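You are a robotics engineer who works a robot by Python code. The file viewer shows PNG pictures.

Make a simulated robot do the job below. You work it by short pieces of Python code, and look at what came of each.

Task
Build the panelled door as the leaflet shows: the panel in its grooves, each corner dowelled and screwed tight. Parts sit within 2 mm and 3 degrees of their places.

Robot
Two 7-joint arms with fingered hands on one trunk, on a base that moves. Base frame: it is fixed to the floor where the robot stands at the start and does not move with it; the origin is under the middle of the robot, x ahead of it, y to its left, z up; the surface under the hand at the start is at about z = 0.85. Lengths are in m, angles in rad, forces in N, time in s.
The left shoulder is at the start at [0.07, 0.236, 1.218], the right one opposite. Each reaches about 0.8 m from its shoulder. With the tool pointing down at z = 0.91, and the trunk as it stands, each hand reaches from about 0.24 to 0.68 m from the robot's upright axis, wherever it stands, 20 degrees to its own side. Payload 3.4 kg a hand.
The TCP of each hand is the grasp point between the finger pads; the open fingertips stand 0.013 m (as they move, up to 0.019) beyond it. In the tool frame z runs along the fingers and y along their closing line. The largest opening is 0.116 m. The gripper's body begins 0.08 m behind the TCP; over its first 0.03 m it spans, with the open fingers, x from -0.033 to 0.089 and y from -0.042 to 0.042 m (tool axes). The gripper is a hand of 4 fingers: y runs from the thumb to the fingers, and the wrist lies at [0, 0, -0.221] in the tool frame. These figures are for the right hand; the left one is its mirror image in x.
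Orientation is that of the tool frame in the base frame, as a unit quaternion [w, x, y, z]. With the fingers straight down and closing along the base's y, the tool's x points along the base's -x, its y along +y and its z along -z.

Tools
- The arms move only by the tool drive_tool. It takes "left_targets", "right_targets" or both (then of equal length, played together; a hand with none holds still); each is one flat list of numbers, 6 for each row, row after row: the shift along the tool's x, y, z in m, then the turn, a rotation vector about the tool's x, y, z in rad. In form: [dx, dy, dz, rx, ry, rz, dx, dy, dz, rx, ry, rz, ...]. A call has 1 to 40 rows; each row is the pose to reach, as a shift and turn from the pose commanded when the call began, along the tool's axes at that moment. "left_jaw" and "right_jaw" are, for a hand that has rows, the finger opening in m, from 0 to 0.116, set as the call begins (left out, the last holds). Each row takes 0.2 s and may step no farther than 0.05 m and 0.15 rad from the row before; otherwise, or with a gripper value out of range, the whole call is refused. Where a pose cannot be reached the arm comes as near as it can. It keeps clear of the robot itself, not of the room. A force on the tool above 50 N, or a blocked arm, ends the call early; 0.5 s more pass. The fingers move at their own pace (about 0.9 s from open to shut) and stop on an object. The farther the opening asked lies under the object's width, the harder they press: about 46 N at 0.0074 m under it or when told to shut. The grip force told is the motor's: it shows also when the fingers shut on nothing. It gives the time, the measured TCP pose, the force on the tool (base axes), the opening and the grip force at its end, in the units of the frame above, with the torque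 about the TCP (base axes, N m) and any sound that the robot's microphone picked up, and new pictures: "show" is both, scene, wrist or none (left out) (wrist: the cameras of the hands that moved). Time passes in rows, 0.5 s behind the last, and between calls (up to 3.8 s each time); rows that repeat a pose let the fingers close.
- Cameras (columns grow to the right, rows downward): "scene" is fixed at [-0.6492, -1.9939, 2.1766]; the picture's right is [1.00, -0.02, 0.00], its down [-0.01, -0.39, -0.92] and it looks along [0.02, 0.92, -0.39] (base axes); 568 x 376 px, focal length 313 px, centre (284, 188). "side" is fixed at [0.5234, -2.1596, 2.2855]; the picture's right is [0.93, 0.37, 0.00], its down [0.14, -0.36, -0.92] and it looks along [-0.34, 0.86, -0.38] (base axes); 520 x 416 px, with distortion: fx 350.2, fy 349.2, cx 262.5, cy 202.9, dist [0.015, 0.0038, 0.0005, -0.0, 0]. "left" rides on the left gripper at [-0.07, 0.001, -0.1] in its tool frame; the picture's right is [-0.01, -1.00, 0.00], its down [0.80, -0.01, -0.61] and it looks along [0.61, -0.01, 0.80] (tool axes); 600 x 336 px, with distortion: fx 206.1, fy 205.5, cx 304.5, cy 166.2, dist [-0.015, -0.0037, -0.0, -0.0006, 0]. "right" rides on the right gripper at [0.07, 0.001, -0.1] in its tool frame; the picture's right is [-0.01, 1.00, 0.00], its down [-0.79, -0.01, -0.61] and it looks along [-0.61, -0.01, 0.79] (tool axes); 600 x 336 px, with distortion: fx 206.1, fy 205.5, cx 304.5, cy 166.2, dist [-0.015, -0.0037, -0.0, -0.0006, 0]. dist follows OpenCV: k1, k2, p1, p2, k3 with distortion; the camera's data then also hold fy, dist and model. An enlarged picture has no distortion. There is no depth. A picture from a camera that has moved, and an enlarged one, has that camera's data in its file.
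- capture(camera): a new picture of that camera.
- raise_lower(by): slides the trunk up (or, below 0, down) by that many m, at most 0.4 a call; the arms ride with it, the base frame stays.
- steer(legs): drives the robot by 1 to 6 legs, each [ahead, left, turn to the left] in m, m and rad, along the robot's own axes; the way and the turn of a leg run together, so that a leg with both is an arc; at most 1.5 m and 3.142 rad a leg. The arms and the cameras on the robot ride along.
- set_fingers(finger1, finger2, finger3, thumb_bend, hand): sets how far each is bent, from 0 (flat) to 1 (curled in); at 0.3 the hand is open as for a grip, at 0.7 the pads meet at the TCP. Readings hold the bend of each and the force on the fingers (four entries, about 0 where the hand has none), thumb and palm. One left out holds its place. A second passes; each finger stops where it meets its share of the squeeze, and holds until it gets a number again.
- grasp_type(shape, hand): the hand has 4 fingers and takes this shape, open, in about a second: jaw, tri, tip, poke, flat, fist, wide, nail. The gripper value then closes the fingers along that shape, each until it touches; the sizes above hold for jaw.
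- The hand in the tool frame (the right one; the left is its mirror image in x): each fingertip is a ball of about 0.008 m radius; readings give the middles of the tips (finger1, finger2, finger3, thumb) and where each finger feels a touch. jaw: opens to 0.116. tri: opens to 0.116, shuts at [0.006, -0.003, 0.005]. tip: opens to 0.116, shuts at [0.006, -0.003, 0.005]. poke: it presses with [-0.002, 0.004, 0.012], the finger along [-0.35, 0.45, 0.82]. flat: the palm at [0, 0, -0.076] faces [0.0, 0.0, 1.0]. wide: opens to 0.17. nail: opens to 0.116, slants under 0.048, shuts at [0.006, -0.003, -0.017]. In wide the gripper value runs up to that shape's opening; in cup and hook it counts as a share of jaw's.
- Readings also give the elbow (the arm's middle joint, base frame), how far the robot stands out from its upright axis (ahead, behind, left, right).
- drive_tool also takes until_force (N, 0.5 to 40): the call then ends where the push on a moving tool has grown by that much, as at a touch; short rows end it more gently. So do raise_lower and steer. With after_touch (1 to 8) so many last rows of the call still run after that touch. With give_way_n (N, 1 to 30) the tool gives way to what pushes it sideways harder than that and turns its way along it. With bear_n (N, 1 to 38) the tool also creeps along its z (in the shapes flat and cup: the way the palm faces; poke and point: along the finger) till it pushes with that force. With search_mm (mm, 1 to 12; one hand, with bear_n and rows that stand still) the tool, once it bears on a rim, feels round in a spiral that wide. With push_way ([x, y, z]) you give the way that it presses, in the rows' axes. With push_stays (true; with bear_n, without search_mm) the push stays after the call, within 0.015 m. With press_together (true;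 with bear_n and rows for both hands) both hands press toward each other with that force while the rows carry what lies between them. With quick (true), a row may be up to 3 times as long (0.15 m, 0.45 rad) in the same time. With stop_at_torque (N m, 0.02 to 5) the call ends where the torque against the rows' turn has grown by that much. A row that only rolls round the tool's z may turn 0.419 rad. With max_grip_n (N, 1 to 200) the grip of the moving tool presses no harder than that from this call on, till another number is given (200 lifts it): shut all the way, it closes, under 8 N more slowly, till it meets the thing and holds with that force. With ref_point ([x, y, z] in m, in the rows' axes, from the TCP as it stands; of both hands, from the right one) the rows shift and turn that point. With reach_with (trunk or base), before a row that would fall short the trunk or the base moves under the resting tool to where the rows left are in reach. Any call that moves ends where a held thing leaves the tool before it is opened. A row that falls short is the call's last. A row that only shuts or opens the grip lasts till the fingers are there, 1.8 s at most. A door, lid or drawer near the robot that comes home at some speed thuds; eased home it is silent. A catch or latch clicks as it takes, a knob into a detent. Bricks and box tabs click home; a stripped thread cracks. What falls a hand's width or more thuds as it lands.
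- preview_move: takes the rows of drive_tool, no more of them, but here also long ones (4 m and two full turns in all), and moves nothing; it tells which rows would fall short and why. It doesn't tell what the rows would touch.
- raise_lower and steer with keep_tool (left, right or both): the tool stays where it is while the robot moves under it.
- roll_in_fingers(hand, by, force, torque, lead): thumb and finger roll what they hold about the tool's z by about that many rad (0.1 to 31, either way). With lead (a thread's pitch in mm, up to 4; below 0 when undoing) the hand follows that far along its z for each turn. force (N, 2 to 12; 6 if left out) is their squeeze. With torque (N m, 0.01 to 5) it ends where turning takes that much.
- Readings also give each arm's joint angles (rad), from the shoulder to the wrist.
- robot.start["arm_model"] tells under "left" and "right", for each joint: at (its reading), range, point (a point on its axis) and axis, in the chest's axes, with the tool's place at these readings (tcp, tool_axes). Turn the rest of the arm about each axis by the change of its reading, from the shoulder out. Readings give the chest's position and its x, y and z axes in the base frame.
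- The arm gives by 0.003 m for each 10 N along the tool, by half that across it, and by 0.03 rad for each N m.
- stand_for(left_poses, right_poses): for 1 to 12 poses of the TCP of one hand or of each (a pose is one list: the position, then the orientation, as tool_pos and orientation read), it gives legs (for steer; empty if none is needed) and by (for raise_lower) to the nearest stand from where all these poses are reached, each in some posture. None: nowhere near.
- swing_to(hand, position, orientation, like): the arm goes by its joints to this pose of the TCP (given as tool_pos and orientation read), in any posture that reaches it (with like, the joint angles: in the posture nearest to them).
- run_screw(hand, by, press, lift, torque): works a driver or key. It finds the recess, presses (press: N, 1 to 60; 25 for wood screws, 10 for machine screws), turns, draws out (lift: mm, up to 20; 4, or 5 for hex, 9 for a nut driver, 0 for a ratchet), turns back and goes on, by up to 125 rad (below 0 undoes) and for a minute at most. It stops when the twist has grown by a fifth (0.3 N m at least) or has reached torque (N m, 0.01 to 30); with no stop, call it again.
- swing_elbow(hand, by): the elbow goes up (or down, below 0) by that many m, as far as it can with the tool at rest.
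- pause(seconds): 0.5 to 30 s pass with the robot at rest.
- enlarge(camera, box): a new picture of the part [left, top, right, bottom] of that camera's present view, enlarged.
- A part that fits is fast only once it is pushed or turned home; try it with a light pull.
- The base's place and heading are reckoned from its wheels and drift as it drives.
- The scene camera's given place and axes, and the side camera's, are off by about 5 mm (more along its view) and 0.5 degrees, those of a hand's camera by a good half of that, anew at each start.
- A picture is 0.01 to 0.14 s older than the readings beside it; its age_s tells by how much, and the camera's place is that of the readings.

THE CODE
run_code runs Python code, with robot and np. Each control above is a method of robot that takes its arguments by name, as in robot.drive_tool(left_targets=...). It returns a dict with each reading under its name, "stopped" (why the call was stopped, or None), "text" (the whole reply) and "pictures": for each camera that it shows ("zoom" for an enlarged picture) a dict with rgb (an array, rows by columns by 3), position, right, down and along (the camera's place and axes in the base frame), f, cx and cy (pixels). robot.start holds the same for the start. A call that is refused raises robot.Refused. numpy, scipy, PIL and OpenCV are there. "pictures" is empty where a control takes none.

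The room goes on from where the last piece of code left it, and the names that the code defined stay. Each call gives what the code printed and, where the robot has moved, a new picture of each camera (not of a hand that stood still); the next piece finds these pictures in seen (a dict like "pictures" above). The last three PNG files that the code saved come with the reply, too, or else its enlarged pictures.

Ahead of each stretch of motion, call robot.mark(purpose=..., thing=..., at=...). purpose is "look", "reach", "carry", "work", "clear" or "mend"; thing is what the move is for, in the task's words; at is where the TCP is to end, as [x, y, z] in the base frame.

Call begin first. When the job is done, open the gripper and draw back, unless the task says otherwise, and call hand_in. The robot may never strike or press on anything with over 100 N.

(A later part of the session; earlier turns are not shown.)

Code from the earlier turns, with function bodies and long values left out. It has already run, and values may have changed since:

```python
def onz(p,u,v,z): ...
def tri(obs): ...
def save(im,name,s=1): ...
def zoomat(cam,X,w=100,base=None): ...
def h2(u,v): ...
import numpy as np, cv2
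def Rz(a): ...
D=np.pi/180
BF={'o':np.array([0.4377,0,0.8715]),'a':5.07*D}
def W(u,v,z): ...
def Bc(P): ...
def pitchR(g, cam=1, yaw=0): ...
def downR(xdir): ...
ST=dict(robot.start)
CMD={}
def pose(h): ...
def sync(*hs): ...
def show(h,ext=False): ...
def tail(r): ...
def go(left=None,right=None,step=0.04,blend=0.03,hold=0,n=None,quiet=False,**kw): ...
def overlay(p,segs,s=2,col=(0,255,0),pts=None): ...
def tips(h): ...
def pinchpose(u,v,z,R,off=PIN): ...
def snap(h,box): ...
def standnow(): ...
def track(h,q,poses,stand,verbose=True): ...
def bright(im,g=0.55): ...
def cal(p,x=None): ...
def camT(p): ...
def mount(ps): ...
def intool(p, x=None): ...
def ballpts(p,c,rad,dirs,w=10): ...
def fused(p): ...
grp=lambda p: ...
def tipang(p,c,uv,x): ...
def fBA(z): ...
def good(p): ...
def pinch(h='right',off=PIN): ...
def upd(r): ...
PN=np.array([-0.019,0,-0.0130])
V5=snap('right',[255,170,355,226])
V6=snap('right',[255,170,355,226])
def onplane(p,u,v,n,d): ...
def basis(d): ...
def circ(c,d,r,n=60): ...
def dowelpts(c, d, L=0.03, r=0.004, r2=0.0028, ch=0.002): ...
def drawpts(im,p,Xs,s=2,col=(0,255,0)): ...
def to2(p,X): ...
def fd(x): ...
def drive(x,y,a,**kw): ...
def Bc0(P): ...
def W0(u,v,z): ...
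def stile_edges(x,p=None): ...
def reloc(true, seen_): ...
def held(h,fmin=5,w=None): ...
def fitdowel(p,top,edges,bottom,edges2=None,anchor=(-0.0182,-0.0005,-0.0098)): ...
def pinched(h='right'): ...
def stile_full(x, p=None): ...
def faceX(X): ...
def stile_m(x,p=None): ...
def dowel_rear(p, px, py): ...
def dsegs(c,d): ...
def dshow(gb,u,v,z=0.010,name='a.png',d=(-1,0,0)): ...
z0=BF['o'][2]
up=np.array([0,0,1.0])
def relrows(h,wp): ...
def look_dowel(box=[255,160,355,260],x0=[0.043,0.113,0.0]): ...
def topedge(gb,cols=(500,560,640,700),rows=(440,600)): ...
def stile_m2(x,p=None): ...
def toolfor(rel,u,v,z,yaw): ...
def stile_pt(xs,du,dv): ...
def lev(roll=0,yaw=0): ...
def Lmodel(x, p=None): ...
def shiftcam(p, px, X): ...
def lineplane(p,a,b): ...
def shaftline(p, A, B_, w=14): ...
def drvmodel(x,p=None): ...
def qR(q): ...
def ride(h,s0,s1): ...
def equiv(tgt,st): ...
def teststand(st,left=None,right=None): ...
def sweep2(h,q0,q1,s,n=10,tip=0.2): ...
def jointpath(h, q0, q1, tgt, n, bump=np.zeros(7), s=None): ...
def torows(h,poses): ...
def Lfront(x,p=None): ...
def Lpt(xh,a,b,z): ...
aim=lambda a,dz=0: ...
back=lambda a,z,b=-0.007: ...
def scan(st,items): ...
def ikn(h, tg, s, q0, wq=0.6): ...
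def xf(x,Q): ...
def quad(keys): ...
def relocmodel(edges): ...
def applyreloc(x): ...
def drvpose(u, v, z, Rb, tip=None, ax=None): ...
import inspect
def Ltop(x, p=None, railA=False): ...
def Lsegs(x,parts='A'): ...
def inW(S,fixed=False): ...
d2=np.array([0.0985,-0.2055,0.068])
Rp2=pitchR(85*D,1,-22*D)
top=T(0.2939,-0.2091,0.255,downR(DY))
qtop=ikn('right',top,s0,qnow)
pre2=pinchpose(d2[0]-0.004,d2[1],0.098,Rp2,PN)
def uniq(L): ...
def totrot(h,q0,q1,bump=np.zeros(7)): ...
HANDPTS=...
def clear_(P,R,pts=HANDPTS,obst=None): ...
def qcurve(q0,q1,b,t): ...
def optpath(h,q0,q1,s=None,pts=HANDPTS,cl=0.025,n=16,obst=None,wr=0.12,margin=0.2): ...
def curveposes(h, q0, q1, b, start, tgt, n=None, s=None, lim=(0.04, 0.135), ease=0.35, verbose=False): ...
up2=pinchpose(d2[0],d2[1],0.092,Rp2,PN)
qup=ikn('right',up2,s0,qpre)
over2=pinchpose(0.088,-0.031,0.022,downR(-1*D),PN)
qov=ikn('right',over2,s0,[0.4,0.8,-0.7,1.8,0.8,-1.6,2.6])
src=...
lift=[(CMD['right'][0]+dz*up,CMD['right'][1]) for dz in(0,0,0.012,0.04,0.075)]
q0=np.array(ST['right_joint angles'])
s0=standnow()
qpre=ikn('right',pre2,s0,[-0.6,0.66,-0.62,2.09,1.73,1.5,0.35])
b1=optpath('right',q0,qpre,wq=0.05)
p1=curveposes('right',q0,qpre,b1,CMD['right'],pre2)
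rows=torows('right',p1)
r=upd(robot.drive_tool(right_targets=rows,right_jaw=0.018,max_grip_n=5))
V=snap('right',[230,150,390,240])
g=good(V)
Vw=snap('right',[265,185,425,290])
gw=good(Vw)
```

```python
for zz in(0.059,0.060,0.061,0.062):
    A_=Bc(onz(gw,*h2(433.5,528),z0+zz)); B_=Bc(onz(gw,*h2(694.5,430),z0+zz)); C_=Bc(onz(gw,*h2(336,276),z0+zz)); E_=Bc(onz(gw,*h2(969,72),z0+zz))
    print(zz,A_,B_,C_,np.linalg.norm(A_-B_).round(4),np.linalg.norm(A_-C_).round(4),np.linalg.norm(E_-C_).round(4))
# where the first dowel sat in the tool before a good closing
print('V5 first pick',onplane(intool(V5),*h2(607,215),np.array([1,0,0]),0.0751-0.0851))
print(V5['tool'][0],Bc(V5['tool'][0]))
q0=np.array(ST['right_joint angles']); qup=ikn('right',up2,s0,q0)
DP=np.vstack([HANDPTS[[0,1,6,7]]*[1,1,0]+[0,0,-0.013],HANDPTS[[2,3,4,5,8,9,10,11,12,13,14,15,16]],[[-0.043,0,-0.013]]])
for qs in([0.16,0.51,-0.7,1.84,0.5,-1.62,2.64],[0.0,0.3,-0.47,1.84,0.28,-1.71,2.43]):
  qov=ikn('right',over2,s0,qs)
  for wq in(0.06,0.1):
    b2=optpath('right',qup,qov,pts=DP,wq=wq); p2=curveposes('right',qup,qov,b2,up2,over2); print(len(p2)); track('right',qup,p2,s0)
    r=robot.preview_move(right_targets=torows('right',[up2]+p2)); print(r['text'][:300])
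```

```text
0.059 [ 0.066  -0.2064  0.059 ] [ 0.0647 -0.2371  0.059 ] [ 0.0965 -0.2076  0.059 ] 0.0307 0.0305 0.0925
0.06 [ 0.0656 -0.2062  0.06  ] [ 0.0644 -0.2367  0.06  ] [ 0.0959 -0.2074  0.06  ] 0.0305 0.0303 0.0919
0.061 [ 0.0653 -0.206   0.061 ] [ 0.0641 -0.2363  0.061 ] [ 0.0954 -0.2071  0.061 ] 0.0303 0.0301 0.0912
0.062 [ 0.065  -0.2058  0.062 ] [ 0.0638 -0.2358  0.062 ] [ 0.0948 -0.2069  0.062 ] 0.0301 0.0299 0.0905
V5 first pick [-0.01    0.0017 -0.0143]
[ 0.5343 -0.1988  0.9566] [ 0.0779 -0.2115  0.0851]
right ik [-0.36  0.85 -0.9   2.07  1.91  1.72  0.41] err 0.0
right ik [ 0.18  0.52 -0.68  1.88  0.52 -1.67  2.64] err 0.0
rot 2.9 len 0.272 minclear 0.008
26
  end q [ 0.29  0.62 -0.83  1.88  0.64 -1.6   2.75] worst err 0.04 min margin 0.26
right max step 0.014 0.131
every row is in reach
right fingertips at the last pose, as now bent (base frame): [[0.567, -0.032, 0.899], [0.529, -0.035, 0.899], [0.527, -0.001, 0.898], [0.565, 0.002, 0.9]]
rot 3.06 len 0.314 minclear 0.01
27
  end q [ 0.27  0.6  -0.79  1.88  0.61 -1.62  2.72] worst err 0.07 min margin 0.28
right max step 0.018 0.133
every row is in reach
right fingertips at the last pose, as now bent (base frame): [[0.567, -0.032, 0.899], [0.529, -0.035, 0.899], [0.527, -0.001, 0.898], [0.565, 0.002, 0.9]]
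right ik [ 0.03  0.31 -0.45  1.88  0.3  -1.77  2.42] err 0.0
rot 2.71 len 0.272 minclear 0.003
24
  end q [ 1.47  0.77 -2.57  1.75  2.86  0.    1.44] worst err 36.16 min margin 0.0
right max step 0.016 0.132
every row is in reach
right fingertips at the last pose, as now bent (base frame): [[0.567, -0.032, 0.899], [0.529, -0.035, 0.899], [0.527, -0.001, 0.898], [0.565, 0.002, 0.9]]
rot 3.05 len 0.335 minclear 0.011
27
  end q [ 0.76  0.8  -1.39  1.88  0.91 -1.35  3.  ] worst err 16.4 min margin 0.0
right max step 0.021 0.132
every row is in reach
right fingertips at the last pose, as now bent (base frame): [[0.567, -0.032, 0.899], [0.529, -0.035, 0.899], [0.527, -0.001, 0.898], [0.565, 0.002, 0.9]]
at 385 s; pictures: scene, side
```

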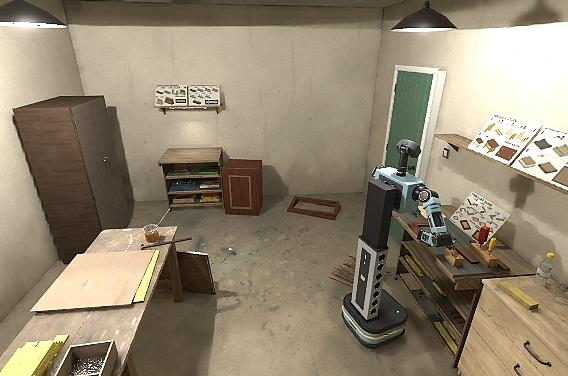

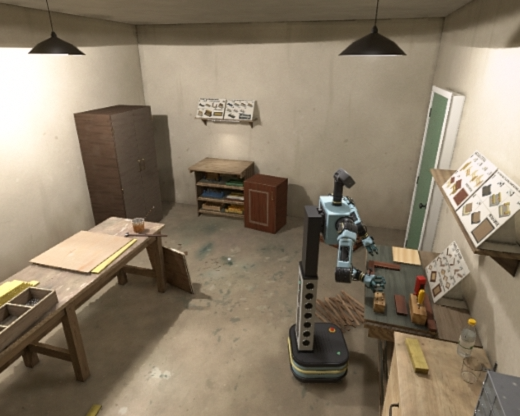

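```python
d2=np.array([0.0948,-0.2073,0.0675])
r=go(right=[pinchpose(d2[0],d2[1],0.086,Rp2,PN),pinchpose(d2[0],d2[1],d2[2],Rp2,PN)],step=0.006,blend=0.005,until_force=2.5); show('right',1); print(pinch('right',PN),ST.get('right_touch'))
V=snap('right',[255,170,355,226]); g=good(V); save(overlay(g,[(W(d2[0],d2[1],0.076),W(d2[0],d2[1],0.062))],2,pts=tips('right')),'a.png')
save(zoomat('side',W0(0.09,-0.22,0.07),36),'b.png',2)
```

```text
right B [ 0.1081 -0.2139  0.0854] z [ 0.922 -0.377 -0.085] x [ 0.077 -0.035  0.996] F [-0.1  0.8 -0.3] T [ 0.01  0.02 -0.01] w 0.018 gf 0.1 q [-0.36  0.81 -0.91  1.96  1.89  1.7   0.48]
   err mm [-0.3 -1.1  0.1] rot [ 0.002 -0.004 -0.004]
stopped: None | right joints allow a turn about the tool's z of: [2.443, -3.665] | stops so far: 1, the hardest at 51 N
right B [ 0.1081 -0.2139  0.0854] z [ 0.922 -0.377 -0.085] x [ 0.077 -0.035  0.996] F [-0.1  0.8 -0.3] T [ 0.01  0.02 -0.01] w 0.018 gf 0.1 q [-0.36  0.81 -0.91  1.96  1.89  1.7   0.48]
   tips [[0.0197, 0.017, -0.0176], [-0.0181, 0.0169, -0.0181], [-0.0189, -0.0174, -0.0165], [0.0189, -0.0175, -0.0172]] bend [0.69, 0.69, 0.69, 0.48] ff [0.0, 0.1, 0.0, 0.1, 0.0, 0.1]
[ 0.0946 -0.2083  0.0676] None
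at 387 s; pictures: scene, right, side, a.png, b.png
```

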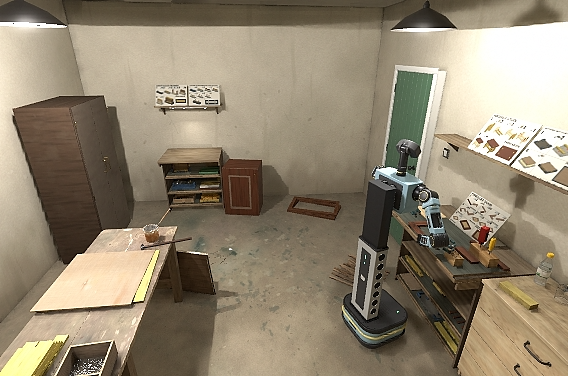

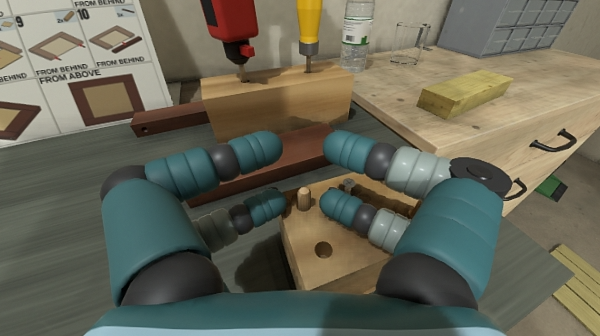

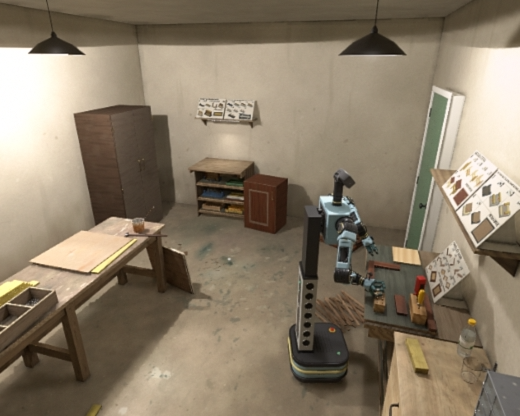

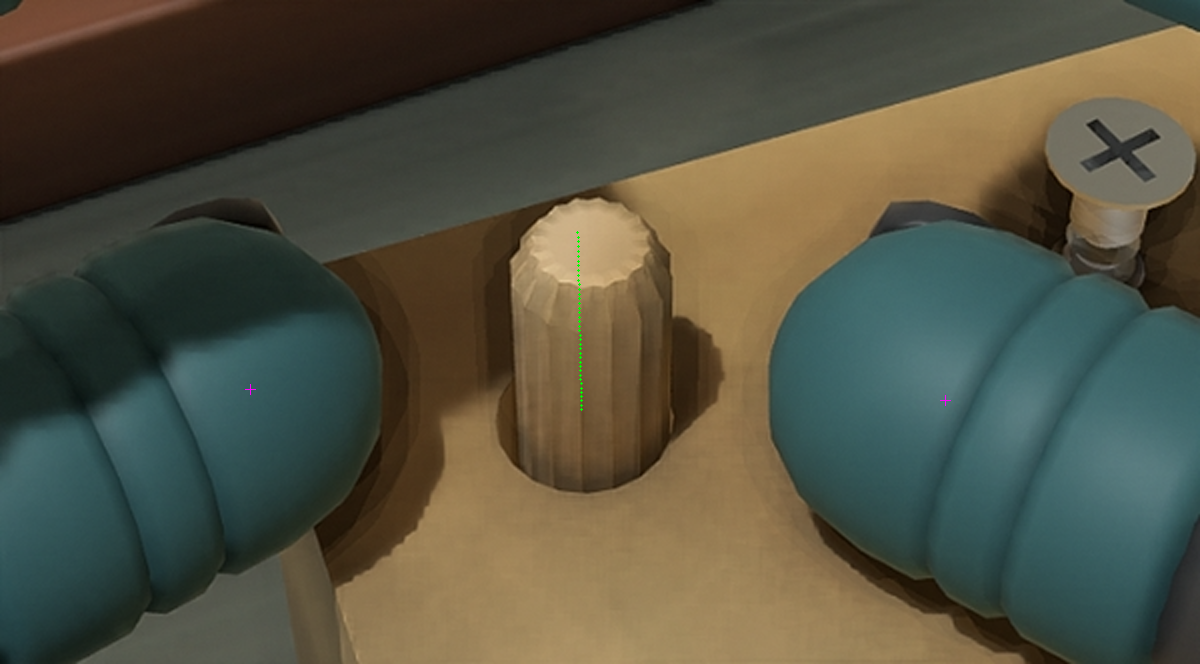

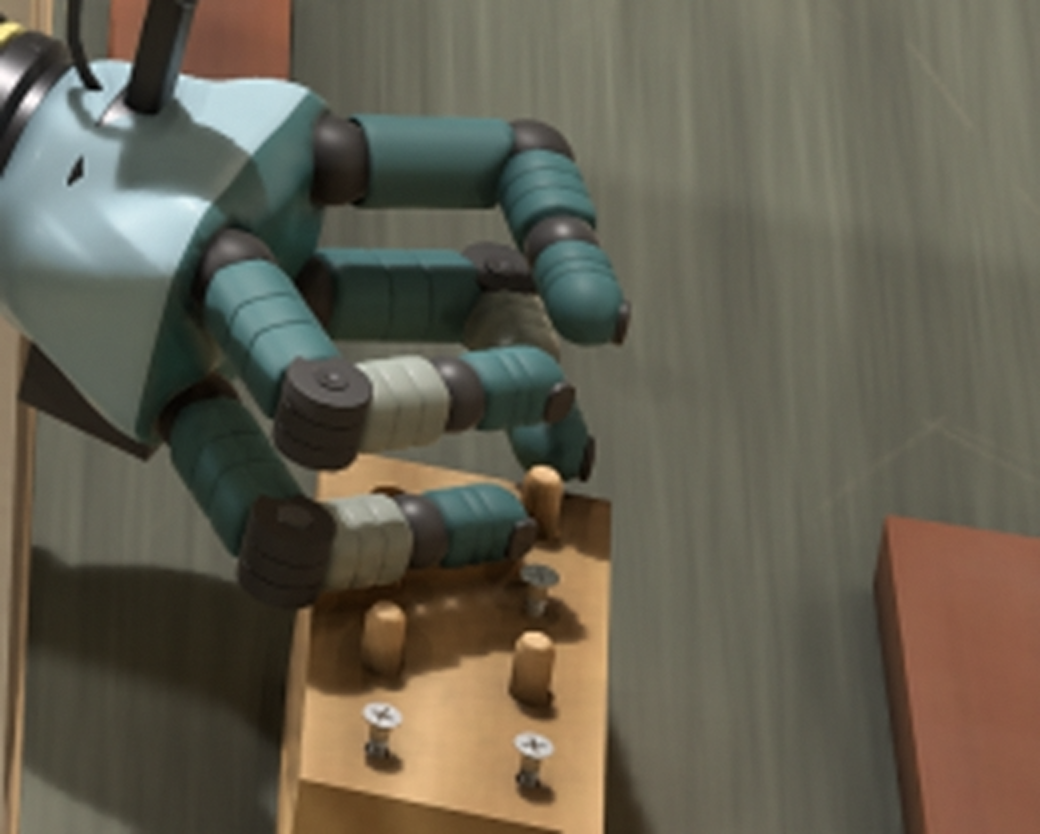

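```python
X,e=tri([(gw,*h2(339,205)),(g,*h2(590,241))]); P,R=pose('right'); print(Bc(X),e,'tool',R.T@(X-P))
X2,e=tri([(gw,*h2(336,276)),(g,*h2(586,426))]); print(Bc(X2),e,'tool',R.T@(X2-P))
for xx in(-0.009,-0.010,-0.011,-0.012): print(onplane(intool(V),*h2(590,241),np.array([1,0,0]),xx),onplane(intool(V),*h2(586,426),np.array([1,0,0]),xx-0.0142), onplane(intool(V6),289,85,np.array([1,0,0]),xx))
# scale from the end face's width (5.6 mm) and the body's width (8 mm)
print('width',np.linalg.norm(onplane(intool(V),*h2(511,275),np.array([1,0,0]),-0.013)-onplane(intool(V),*h2(672,275),np.array([1,0,0]),-0.013)))
print('width first',np.linalg.norm(onplane(intool(V5),264,125,np.array([1,0,0]),-0.013)-onplane(intool(V5),344,125,np.array([1,0,0]),-0.013)))
```

```text
[ 0.0978 -0.2088  0.0715] [np.float64(0.0002976004140402671), np.float64(0.00029760041404030624)] tool [-0.0148 -0.0008 -0.0103]
[ 0.0981 -0.2085  0.0558] [np.float64(0.0002970506992943304), np.float64(0.0002970506992944733)] tool [-0.0305 -0.0011 -0.0087]
[-0.009   0.0009 -0.0171] [-0.0232  0.0006 -0.016 ] [-0.009   0.0003 -0.0122]
[-0.01    0.0009 -0.0161] [-0.0242  0.0006 -0.0151] [-0.01    0.0003 -0.0111]
[-0.011   0.0009 -0.0151] [-0.0252  0.0006 -0.0142] [-0.011   0.0003 -0.01  ]
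[-0.012   0.0009 -0.014 ] [-0.0262  0.0006 -0.0133] [-0.012   0.0003 -0.0089]
width 0.007860735424218146
width first 0.007899832891487416
at 387 s; pictures: none, as the robot has not moved
```

```python
sync('right'); P_,R_=CMD['right']
r=go(right=[(P_+R_@[0.0,0.0005,-0.003],R_)],right_jaw=0.0,max_grip_n=5,hold=7); show('right',1); print(ST.get('right_touch'))
Va=snap('right',[255,170,355,226]); save(np.hstack([bright(V6,0.7),bright(Va,0.7)]),'a.png')
```

```text
right B [ 0.1053 -0.2107  0.0855] z [ 0.922 -0.377 -0.087] x [ 0.08  -0.036  0.996] F [-2.4 -0.2  1.4] T [0.02 0.03 0.  ] w 0.0 gf 4.7 q [-0.36  0.81 -0.91  1.97  1.88  1.7   0.48]
   err mm [ 0.2  2.5 -0.2] rot [0.001 0.003 0.   ]
stopped: None | right joints allow a turn about the tool's z of: [2.443, -3.665] | stops so far: 1, the hardest at 51 N
right B [ 0.1053 -0.2107  0.0855] z [ 0.922 -0.377 -0.087] x [ 0.08  -0.036  0.996] F [-2.4 -0.2  1.4] T [0.02 0.03 0.  ] w 0.0 gf 4.7 q [-0.36  0.81 -0.91  1.97  1.88  1.7   0.48]
   tips [[0.0185, 0.0065, -0.0186], [-0.0191, 0.0069, -0.018], [-0.0197, -0.0074, -0.0172], [0.0189, -0.0046, -0.0187]] bend [0.76, 0.76, 0.76, 0.55] ff [0.0, 4.6, 4.3, 0.1, 0.0, 0.0]
[None, [-0.021, 0.0031, -0.0111], [-0.0221, -0.0032, -0.0113], None]
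at 390 s; pictures: scene, right, side, a.png
```

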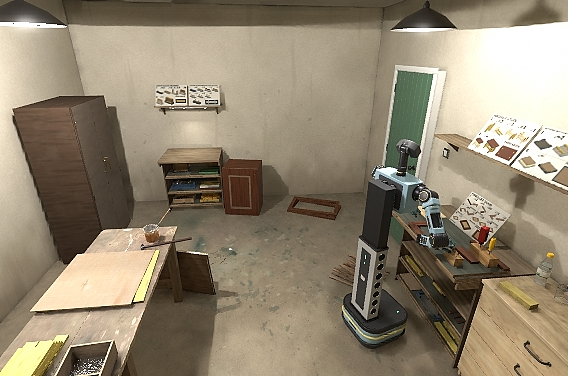

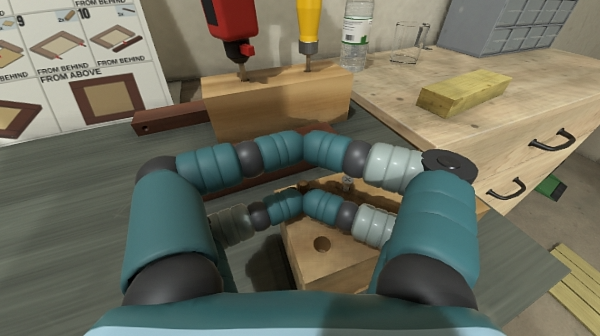

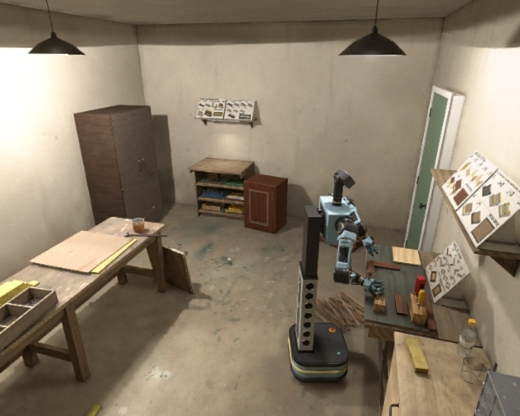

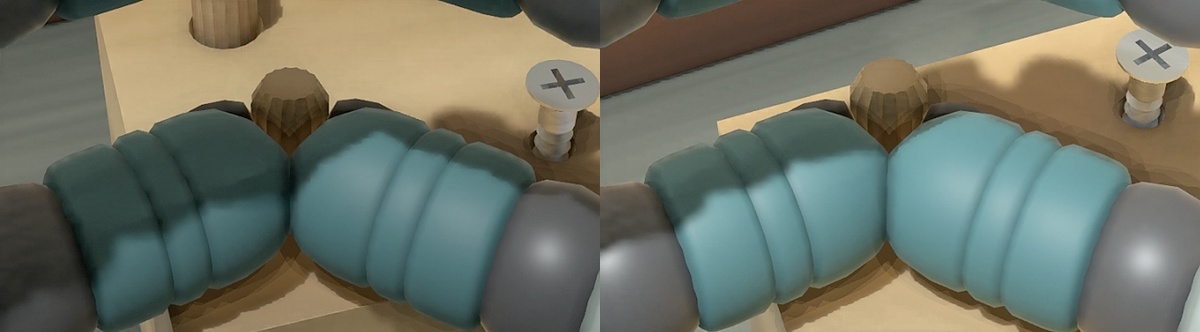

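```python
r=upd(robot.pause(seconds=0.5)); show('right',1); print(ST.get('right_touch'),np.array(ST['right_mean force'])@Rz(BF['a']))
Va=snap('right',[255,170,355,226]); save(bright(Va,0.7),'a.png',2)
save(zoomat('side',W0(0.09,-0.21,0.07),24),'b.png',2)
```

```text
right B [ 0.1056 -0.211   0.0855] z [ 0.922 -0.377 -0.086] x [ 0.078 -0.036  0.996] F [-1.1  1.1  2.5] T [0.05 0.02 0.01] w 0.0 gf 4.7 q [-0.36  0.81 -0.91  1.97  1.88  1.7   0.48]
   tips [[0.0185, 0.0065, -0.0186], [-0.0191, 0.0069, -0.018], [-0.0197, -0.0074, -0.0172], [0.0189, -0.0046, -0.0187]] bend [0.76, 0.76, 0.76, 0.55] ff [0.0, 4.6, 4.5, 0.0, 0.1, 0.1]
[None, [-0.0203, 0.0031, -0.0112], [-0.0217, -0.0032, -0.0113], None] [-1.4224  0.5383  1.61  ]
at 391 s; pictures: scene, side, a.png, b.png
```

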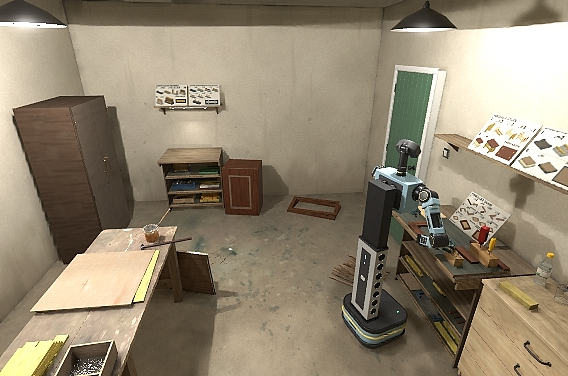

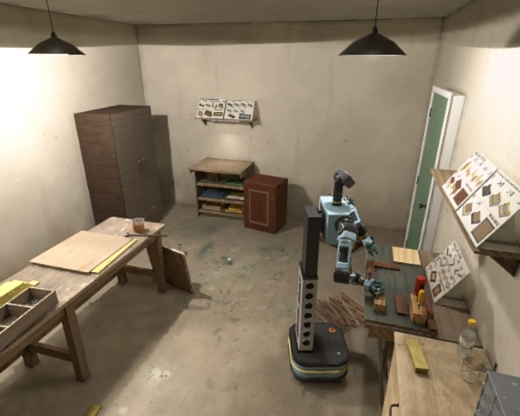

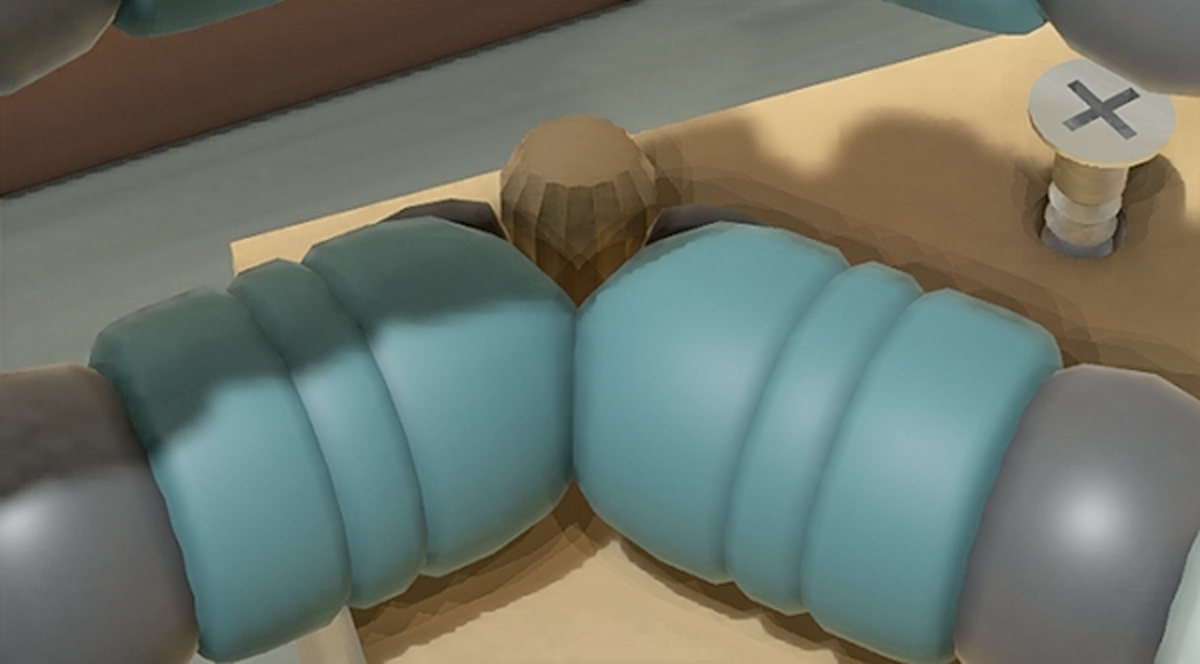

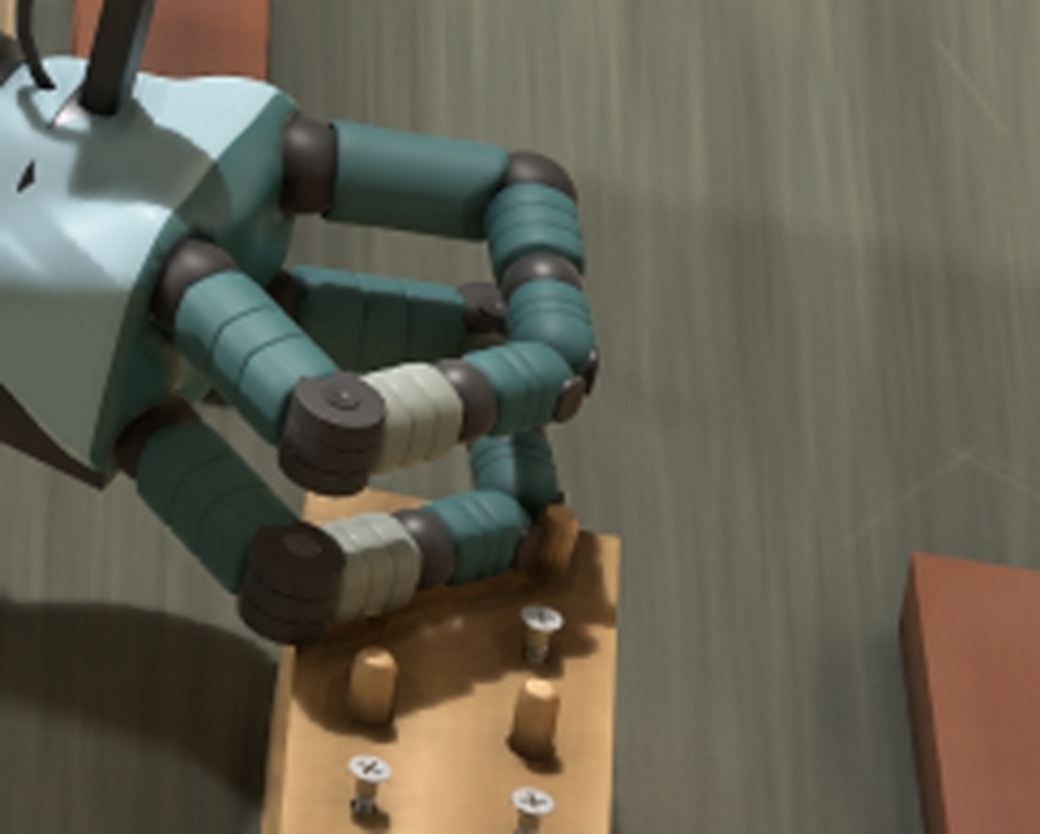

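```python
sync('right'); P_,R_=CMD['right']; s0=standnow(); q0=np.array(ST['right_joint angles'])
liftp=[(P_+R_@[dx,0,-0.0012],R_) for dx in(0.001,0.006,0.012,0.019,0.027)]
qup=ikn('right',liftp[-1],s0,q0)
Rf=downR(-1*D); over2=pinchpose(0.088,-0.031,0.022,Rf,PN); qov=ikn('right',over2,s0,[0.16,0.51,-0.7,1.84,0.5,-1.62,2.64])
b2=optpath('right',qup,qov,pts=DP,wq=0.065); p2=curveposes('right',qup,qov,b2,liftp[-1],over2,lim=(0.04,0.143),ease=0.12,verbose=True); print(len(p2)); track('right',qup,p2,s0)
down=[pinchpose(0.0865,-0.0305,0.013,Rf,PN),pinchpose(0.086,-0.030,0.008,Rf,PN)]
rows=torows('right',liftp+p2+down)
r=robot.preview_move(right_targets=rows); print(r['text'][:60]); assert r['text'].startswith('every row is in reach')
robot.mark(purpose='carry',thing='second dowel to the right corner',at=list(down[-1][0]))
t0=ST['time_s']
r=upd(robot.drive_tool(right_targets=rows)); sync('right'); show('right',1); print(r['stopped'],tail(r),pinch('right',PN),ST.get('right_touch'),ST['time_s']-t0)
Va=snap('right',[255,160,355,260]); save(bright(Va,0.6),'a.png',2)
```

```text
right ik [-0.38  0.85 -0.89  2.08  1.9   1.73  0.41] err 0.0
right ik [ 0.18  0.52 -0.68  1.88  0.52 -1.67  2.64] err 0.0
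rot 2.88 len 0.276 minclear 0.011
0.02 [ 0.118 -0.211  0.117] [ 0.96 -0.27 -0.05] [-0.38  0.94 -0.9   2.08  1.87  1.65  0.46]
0.08 [ 0.139 -0.201  0.122] [ 1.   -0.03 -0.03] [-0.37  1.1  -0.91  2.08  1.81  1.47  0.57]
0.15 [ 0.156 -0.182  0.122] [ 0.97  0.22 -0.07] [-0.35  1.25 -0.92  2.08  1.75  1.26  0.7 ]
0.22 [ 0.165 -0.159  0.115] [ 0.88  0.45 -0.17] [-0.3   1.37 -0.9   2.08  1.7   0.99  0.88]
0.31 [ 0.168 -0.134  0.103] [ 0.73  0.61 -0.31] [-0.24  1.46 -0.88  2.08  1.64  0.67  1.08]
0.4 [ 0.165 -0.111  0.09 ] [ 0.55  0.69 -0.47] [-0.15  1.48 -0.83  2.08  1.58  0.32  1.32]
0.51 [ 0.159 -0.092  0.079] [ 0.35  0.7  -0.62] [-0.04  1.43 -0.78  2.06  1.5  -0.07  1.58]
0.62 [ 0.152 -0.075  0.069] [ 0.18  0.63 -0.76] [ 0.07  1.31 -0.73  2.04  1.38 -0.49  1.87]
0.74 [ 0.146 -0.062  0.058] [ 0.06  0.49 -0.87] [ 0.16  1.11 -0.68  2.01  1.2  -0.91  2.15]
0.85 [ 0.138 -0.05   0.04 ] [ 0.01  0.3  -0.95] [ 0.2   0.87 -0.66  1.96  0.96 -1.27  2.39]
0.95 [ 0.121 -0.038  0.019] [-0.   0.1 -1. ] [ 0.2   0.64 -0.67  1.91  0.68 -1.56  2.57]
22
  end q [ 0.33  0.65 -0.87  1.88  0.66 -1.58  2.77] worst err 0.03 min margin 0.23
right max step 0.018 0.139
every row is in reach
right fingertips at the last pose, as 
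right B [ 0.1049 -0.0309 -0.0062] z [ 0.  0. -1.] x [ 1.    -0.018  0.   ] F [ 1.  -0.  -0.6] T [ 0.05  0.01 -0.03] w 0.0 gf 4.6 q [ 0.44  0.71 -1.05  1.85  0.72 -1.47  2.85]
   tips [[0.0185, 0.0065, -0.0186], [-0.0192, 0.0066, -0.0183], [-0.0196, -0.0066, -0.0183], [0.0189, -0.0046, -0.0187]] bend [0.76, 0.76, 0.76, 0.55] ff [0.0, 0.0, 0.0, 0.1, 0.1, 0.0]
None right joints allow a turn about the tool's z of: [1.047, -6.283] | stops so far: 1, the hardest at 51 N [ 0.0859 -0.0306  0.0068] None 6.699999999999989
at 397 s; pictures: scene, right, side, a.png
```

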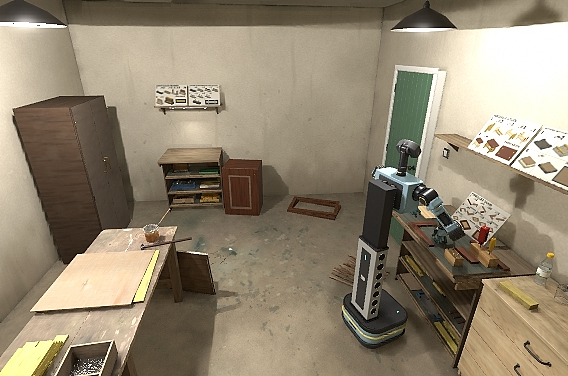

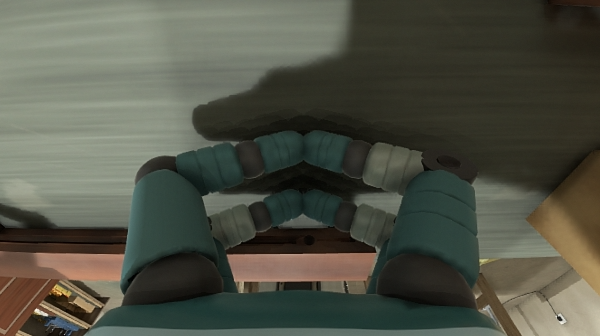

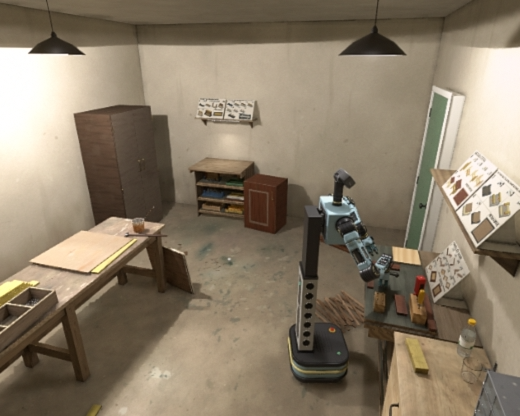

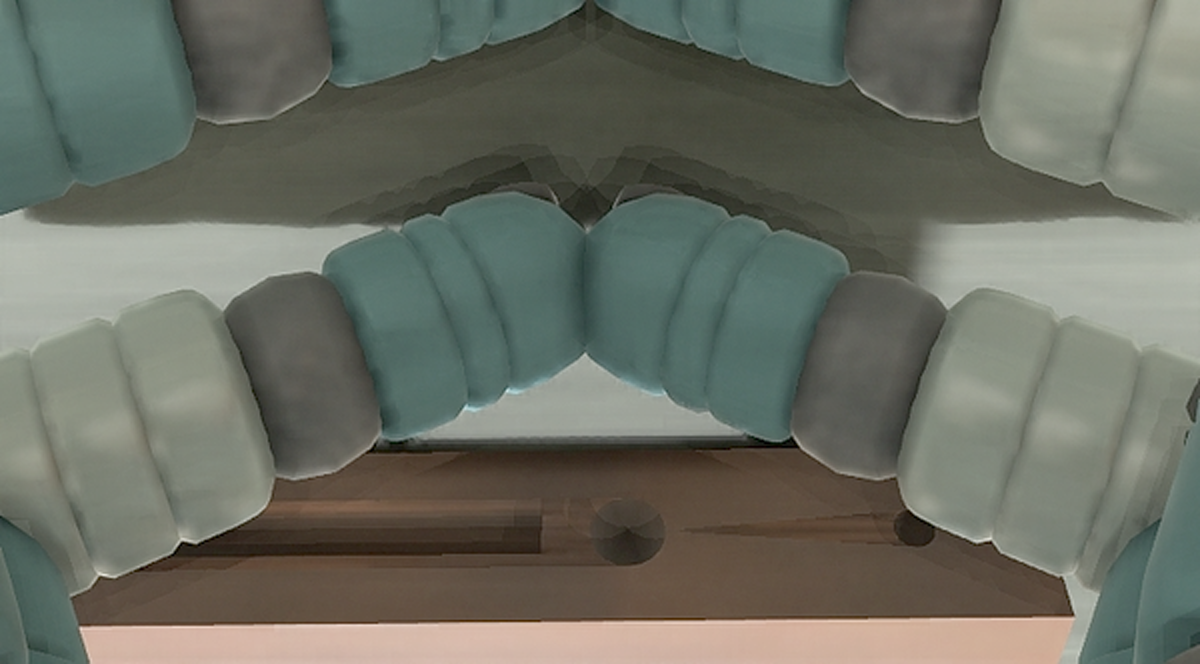

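```python
a=zoomat('side',W0(0.15,-0.17,0.03),70); b=zoomat('scene',W0(0.15,-0.17,0.03),70)
save(a,'a.png',2);save(b,'b.png',2); save(bright(snap('right',[0,0,600,336])),'c.png',2)
```

```text
at 397 s; pictures: a.png, b.png, c.png
```

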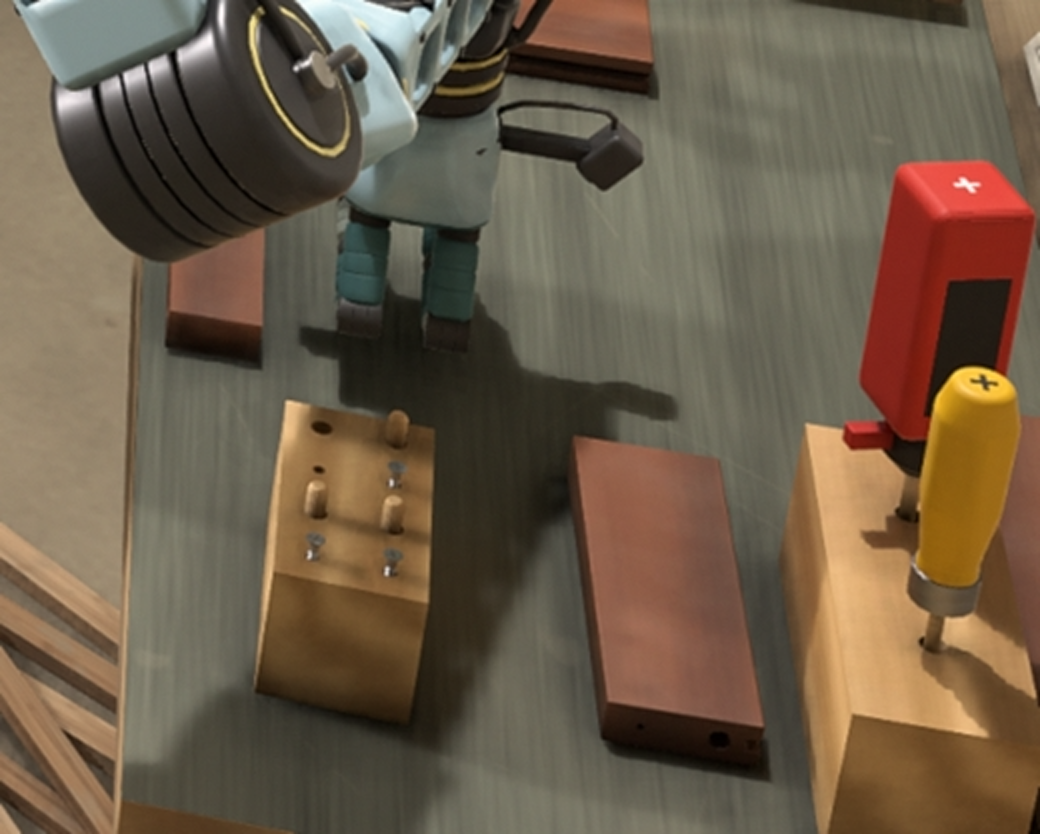

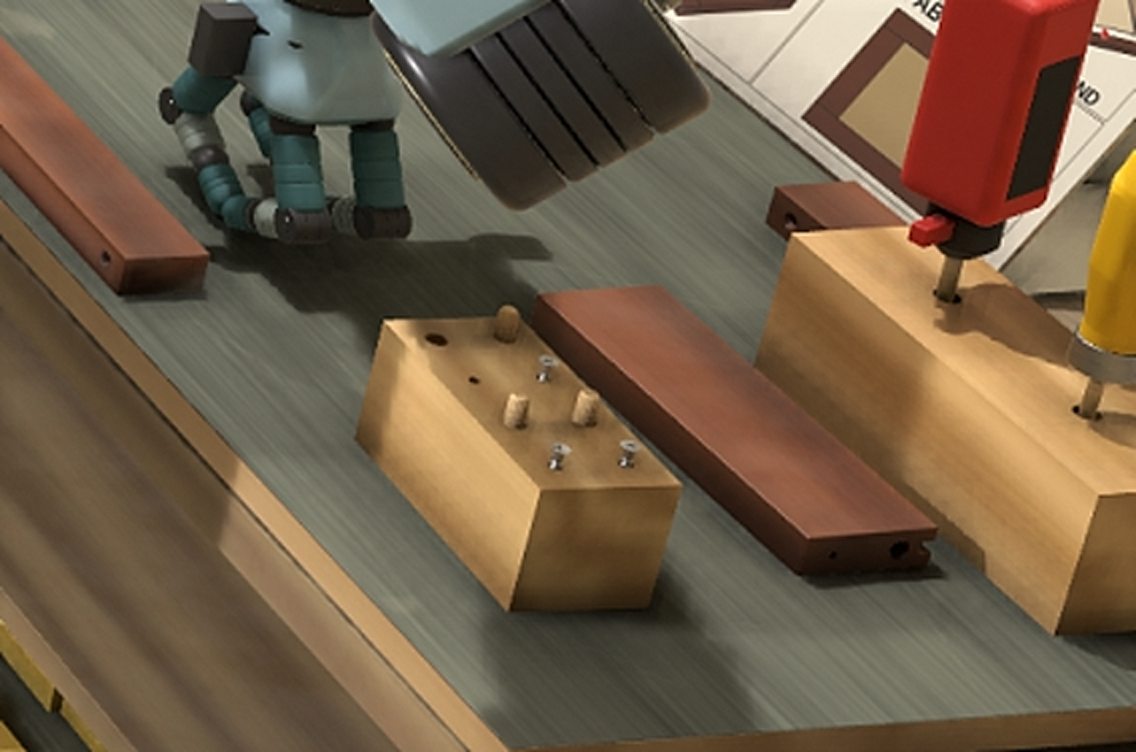

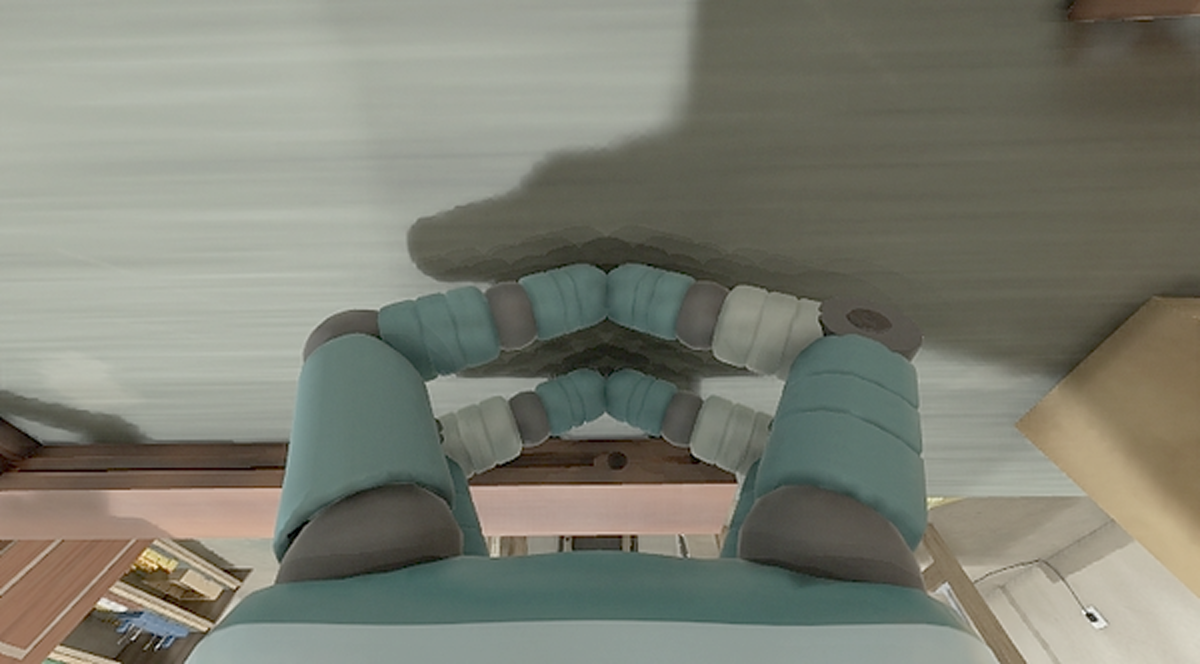

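```python
gh=good(Va); H2=Bc(onz(gh,*h2(628,532),z0+0.010)); print('hole',H2)
print('bottom edge',Bc(onz(gh,*h2(500,450),z0)),Bc(onz(gh,*h2(750,447),z0)),'top edge',Bc(onz(gh,*h2(100,625),z0+0.02)),Bc(onz(gh,*h2(1072,616),z0+0.02)))
sync('right'); s0=standnow(); q0=np.array(ST['right_joint angles'])
Rp2=pitchR(86*D,1,-24*D); d2=np.array([0.0948,-0.2078,0.0676])
pre2=pinchpose(d2[0]-0.002,d2[1],0.092,Rp2,PN)
up0=[pinchpose(0.088,-0.031,0.022,Rf,PN)]
qa=ikn('right',up0[0],s0,[0.3,0.62,-0.83,1.88,0.64,-1.6,2.75]); qb=ikn('right',pre2,s0,[-0.38,0.85,-0.89,2.08,1.9,1.73,0.41])
b3=optpath('right',qa,qb,pts=DP[:-1],wq=0.065); p3=curveposes('right',qa,qb,b3,up0[0],pre2,lim=(0.04,0.143),ease=0.15); track('right',qa,p3,s0)
rows=torows('right',up0+p3)
r=robot.preview_move(right_targets=rows); print(r['text'][:60]); assert r['text'].startswith('every row is in reach')
robot.mark(purpose='mend',thing='second dowel, left behind in the block',at=list(pinchpose(*d2,Rp2,PN)[0]))
r=upd(robot.drive_tool(right_targets=rows,right_jaw=0.018)); sync('right'); show('right',1); print(r['stopped'],tail(r),pinch('right',PN))
Vw=snap('right',[265,185,425,290]); gw=good(Vw); save(bright(Vw,0.8),'a.png',2)
```

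```text
hole [ 0.0469 -0.0335  0.01  ]
bottom edge [ 0.0477 -0.0193  0.    ] [ 0.0476 -0.0473  0.    ] top edge [0.0473 0.0201 0.02  ] [ 0.0468 -0.0779  0.02  ]
right ik [ 0.3   0.63 -0.83  1.88  0.64 -1.6   2.75] err 0.0
right ik [-0.37  0.82 -0.89  2.05  1.89  1.75  0.41] err 0.0
rot 2.95 len 0.264 minclear 0.016
  end q [-0.92 -0.4   0.3   2.15  2.86 -0.26 -1.27] worst err 19.81 min margin 0.0
right max step 0.016 0.138
every row is in reach
right fingertips at the last pose, as 
right B [ 0.1057 -0.2138  0.1089] z [ 0.912 -0.404 -0.071] x [ 0.066 -0.025  0.997] F [-0.  -0.4  0.1] T [-0.01 -0.02 -0.01] w 0.017 gf 0.0 q [-0.61  0.65 -0.61  2.06  1.72  1.52  0.36]
   tips [[0.0185, 0.018, -0.017], [-0.019, 0.0165, -0.0167], [-0.0186, -0.0172, -0.0171], [0.0195, -0.0172, -0.0178]] bend [0.69, 0.69, 0.69, 0.48] ff [0.1, 0.0, 0.0, 0.0, 0.0, 0.0]
None right joints allow a turn about the tool's z of: [2.618, -3.491] | stops so far: 1, the hardest at 51 N [ 0.0926 -0.208   0.0909]
at 402 s; pictures: scene, right, side, a.png
```

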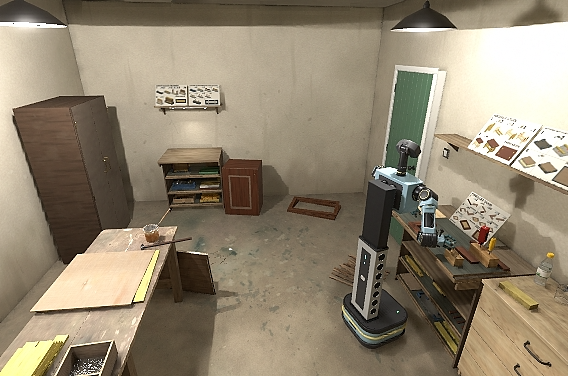

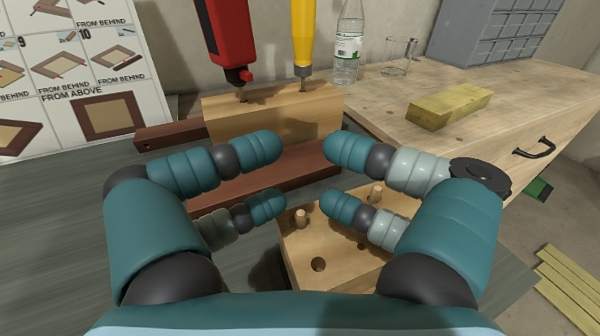

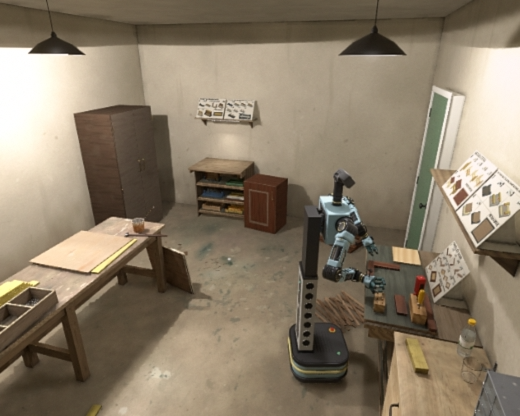

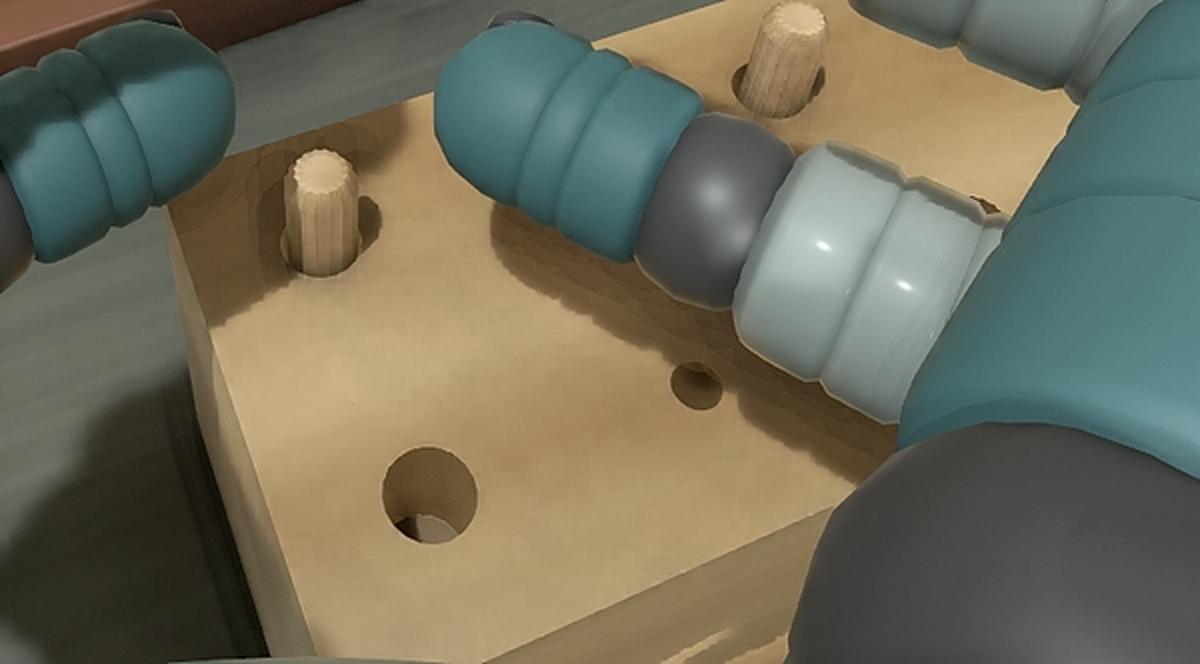

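```python
for zz in(0.060,0.061,0.062):
    A_=Bc(onz(gw,*h2(429.5,495),z0+zz)); B_=Bc(onz(gw,*h2(696.5,385.5),z0+zz)); C_=Bc(onz(gw,*h2(320,243),z0+zz)); E_=Bc(onz(gw,*h2(778,83),z0+zz))
    print(zz,A_,B_,C_,np.linalg.norm(A_-B_).round(4),np.linalg.norm(A_-C_).round(4),np.linalg.norm(E_-C_).round(4))
C_=Bc(onz(gw,*h2(320,243),z0+0.0615)); d2=np.array([C_[0]+0.0003,C_[1],0.0672])
r=go(right=[pinchpose(d2[0],d2[1],0.084,Rp2,PN),pinchpose(d2[0],d2[1],d2[2],Rp2,PN)],step=0.006,blend=0.005,until_force=2.5); show('right',1); print(pinch('right',PN),ST.get('right_touch'))
r=upd(robot.pause(seconds=0.5)); F0=np.array(ST['right_mean force'])@Rz(BF['a']); print('mean',F0)
Vb=snap('right',[255,170,355,226]); save(np.vstack([np.hstack([V5['rgb'],V['rgb']]),np.hstack([Vb['rgb'],Vb['rgb']])]),'a.png')
```

```text
0.06 [ 0.0649 -0.2052  0.06  ] [ 0.0637 -0.2357  0.06  ] [ 0.0953 -0.2064  0.06  ] 0.0305 0.0304 0.0628
0.061 [ 0.0646 -0.205   0.061 ] [ 0.0633 -0.2352  0.061 ] [ 0.0947 -0.2062  0.061 ] 0.0303 0.0301 0.0623
0.062 [ 0.0642 -0.2047  0.062 ] [ 0.063  -0.2348  0.062 ] [ 0.0941 -0.2059  0.062 ] 0.0301 0.0299 0.0619
right B [ 0.1091 -0.2125  0.0877] z [ 0.909 -0.411 -0.066] x [ 0.057 -0.034  0.998] F [ 0.2  0.4 -0.6] T [0. 0. 0.] w 0.017 gf 0.1 q [-0.56  0.61 -0.62  1.95  1.7   1.51  0.42]
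   err mm [ 1.4 -0.6  2.5] rot [ 0.006 -0.007 -0.006]
stopped: None | right joints allow a turn about the tool's z of: [2.443, -3.491] | stops so far: 1, the hardest at 51 N
right B [ 0.1091 -0.2125  0.0877] z [ 0.909 -0.411 -0.066] x [ 0.057 -0.034  0.998] F [ 0.2  0.4 -0.6] T [0. 0. 0.] w 0.017 gf 0.1 q [-0.56  0.61 -0.62  1.95  1.7   1.51  0.42]
   tips [[0.0185, 0.018, -0.017], [-0.019, 0.0165, -0.0167], [-0.0186, -0.0172, -0.0171], [0.0195, -0.0172, -0.0178]] bend [0.69, 0.69, 0.69, 0.48] ff [0.1, 0.1, 0.0, 0.0, 0.0, 0.0]
[ 0.0962 -0.2065  0.0696] None
mean [-0.0431 -0.1263 -0.15  ]
at 405 s; pictures: scene, right, side, a.png
```

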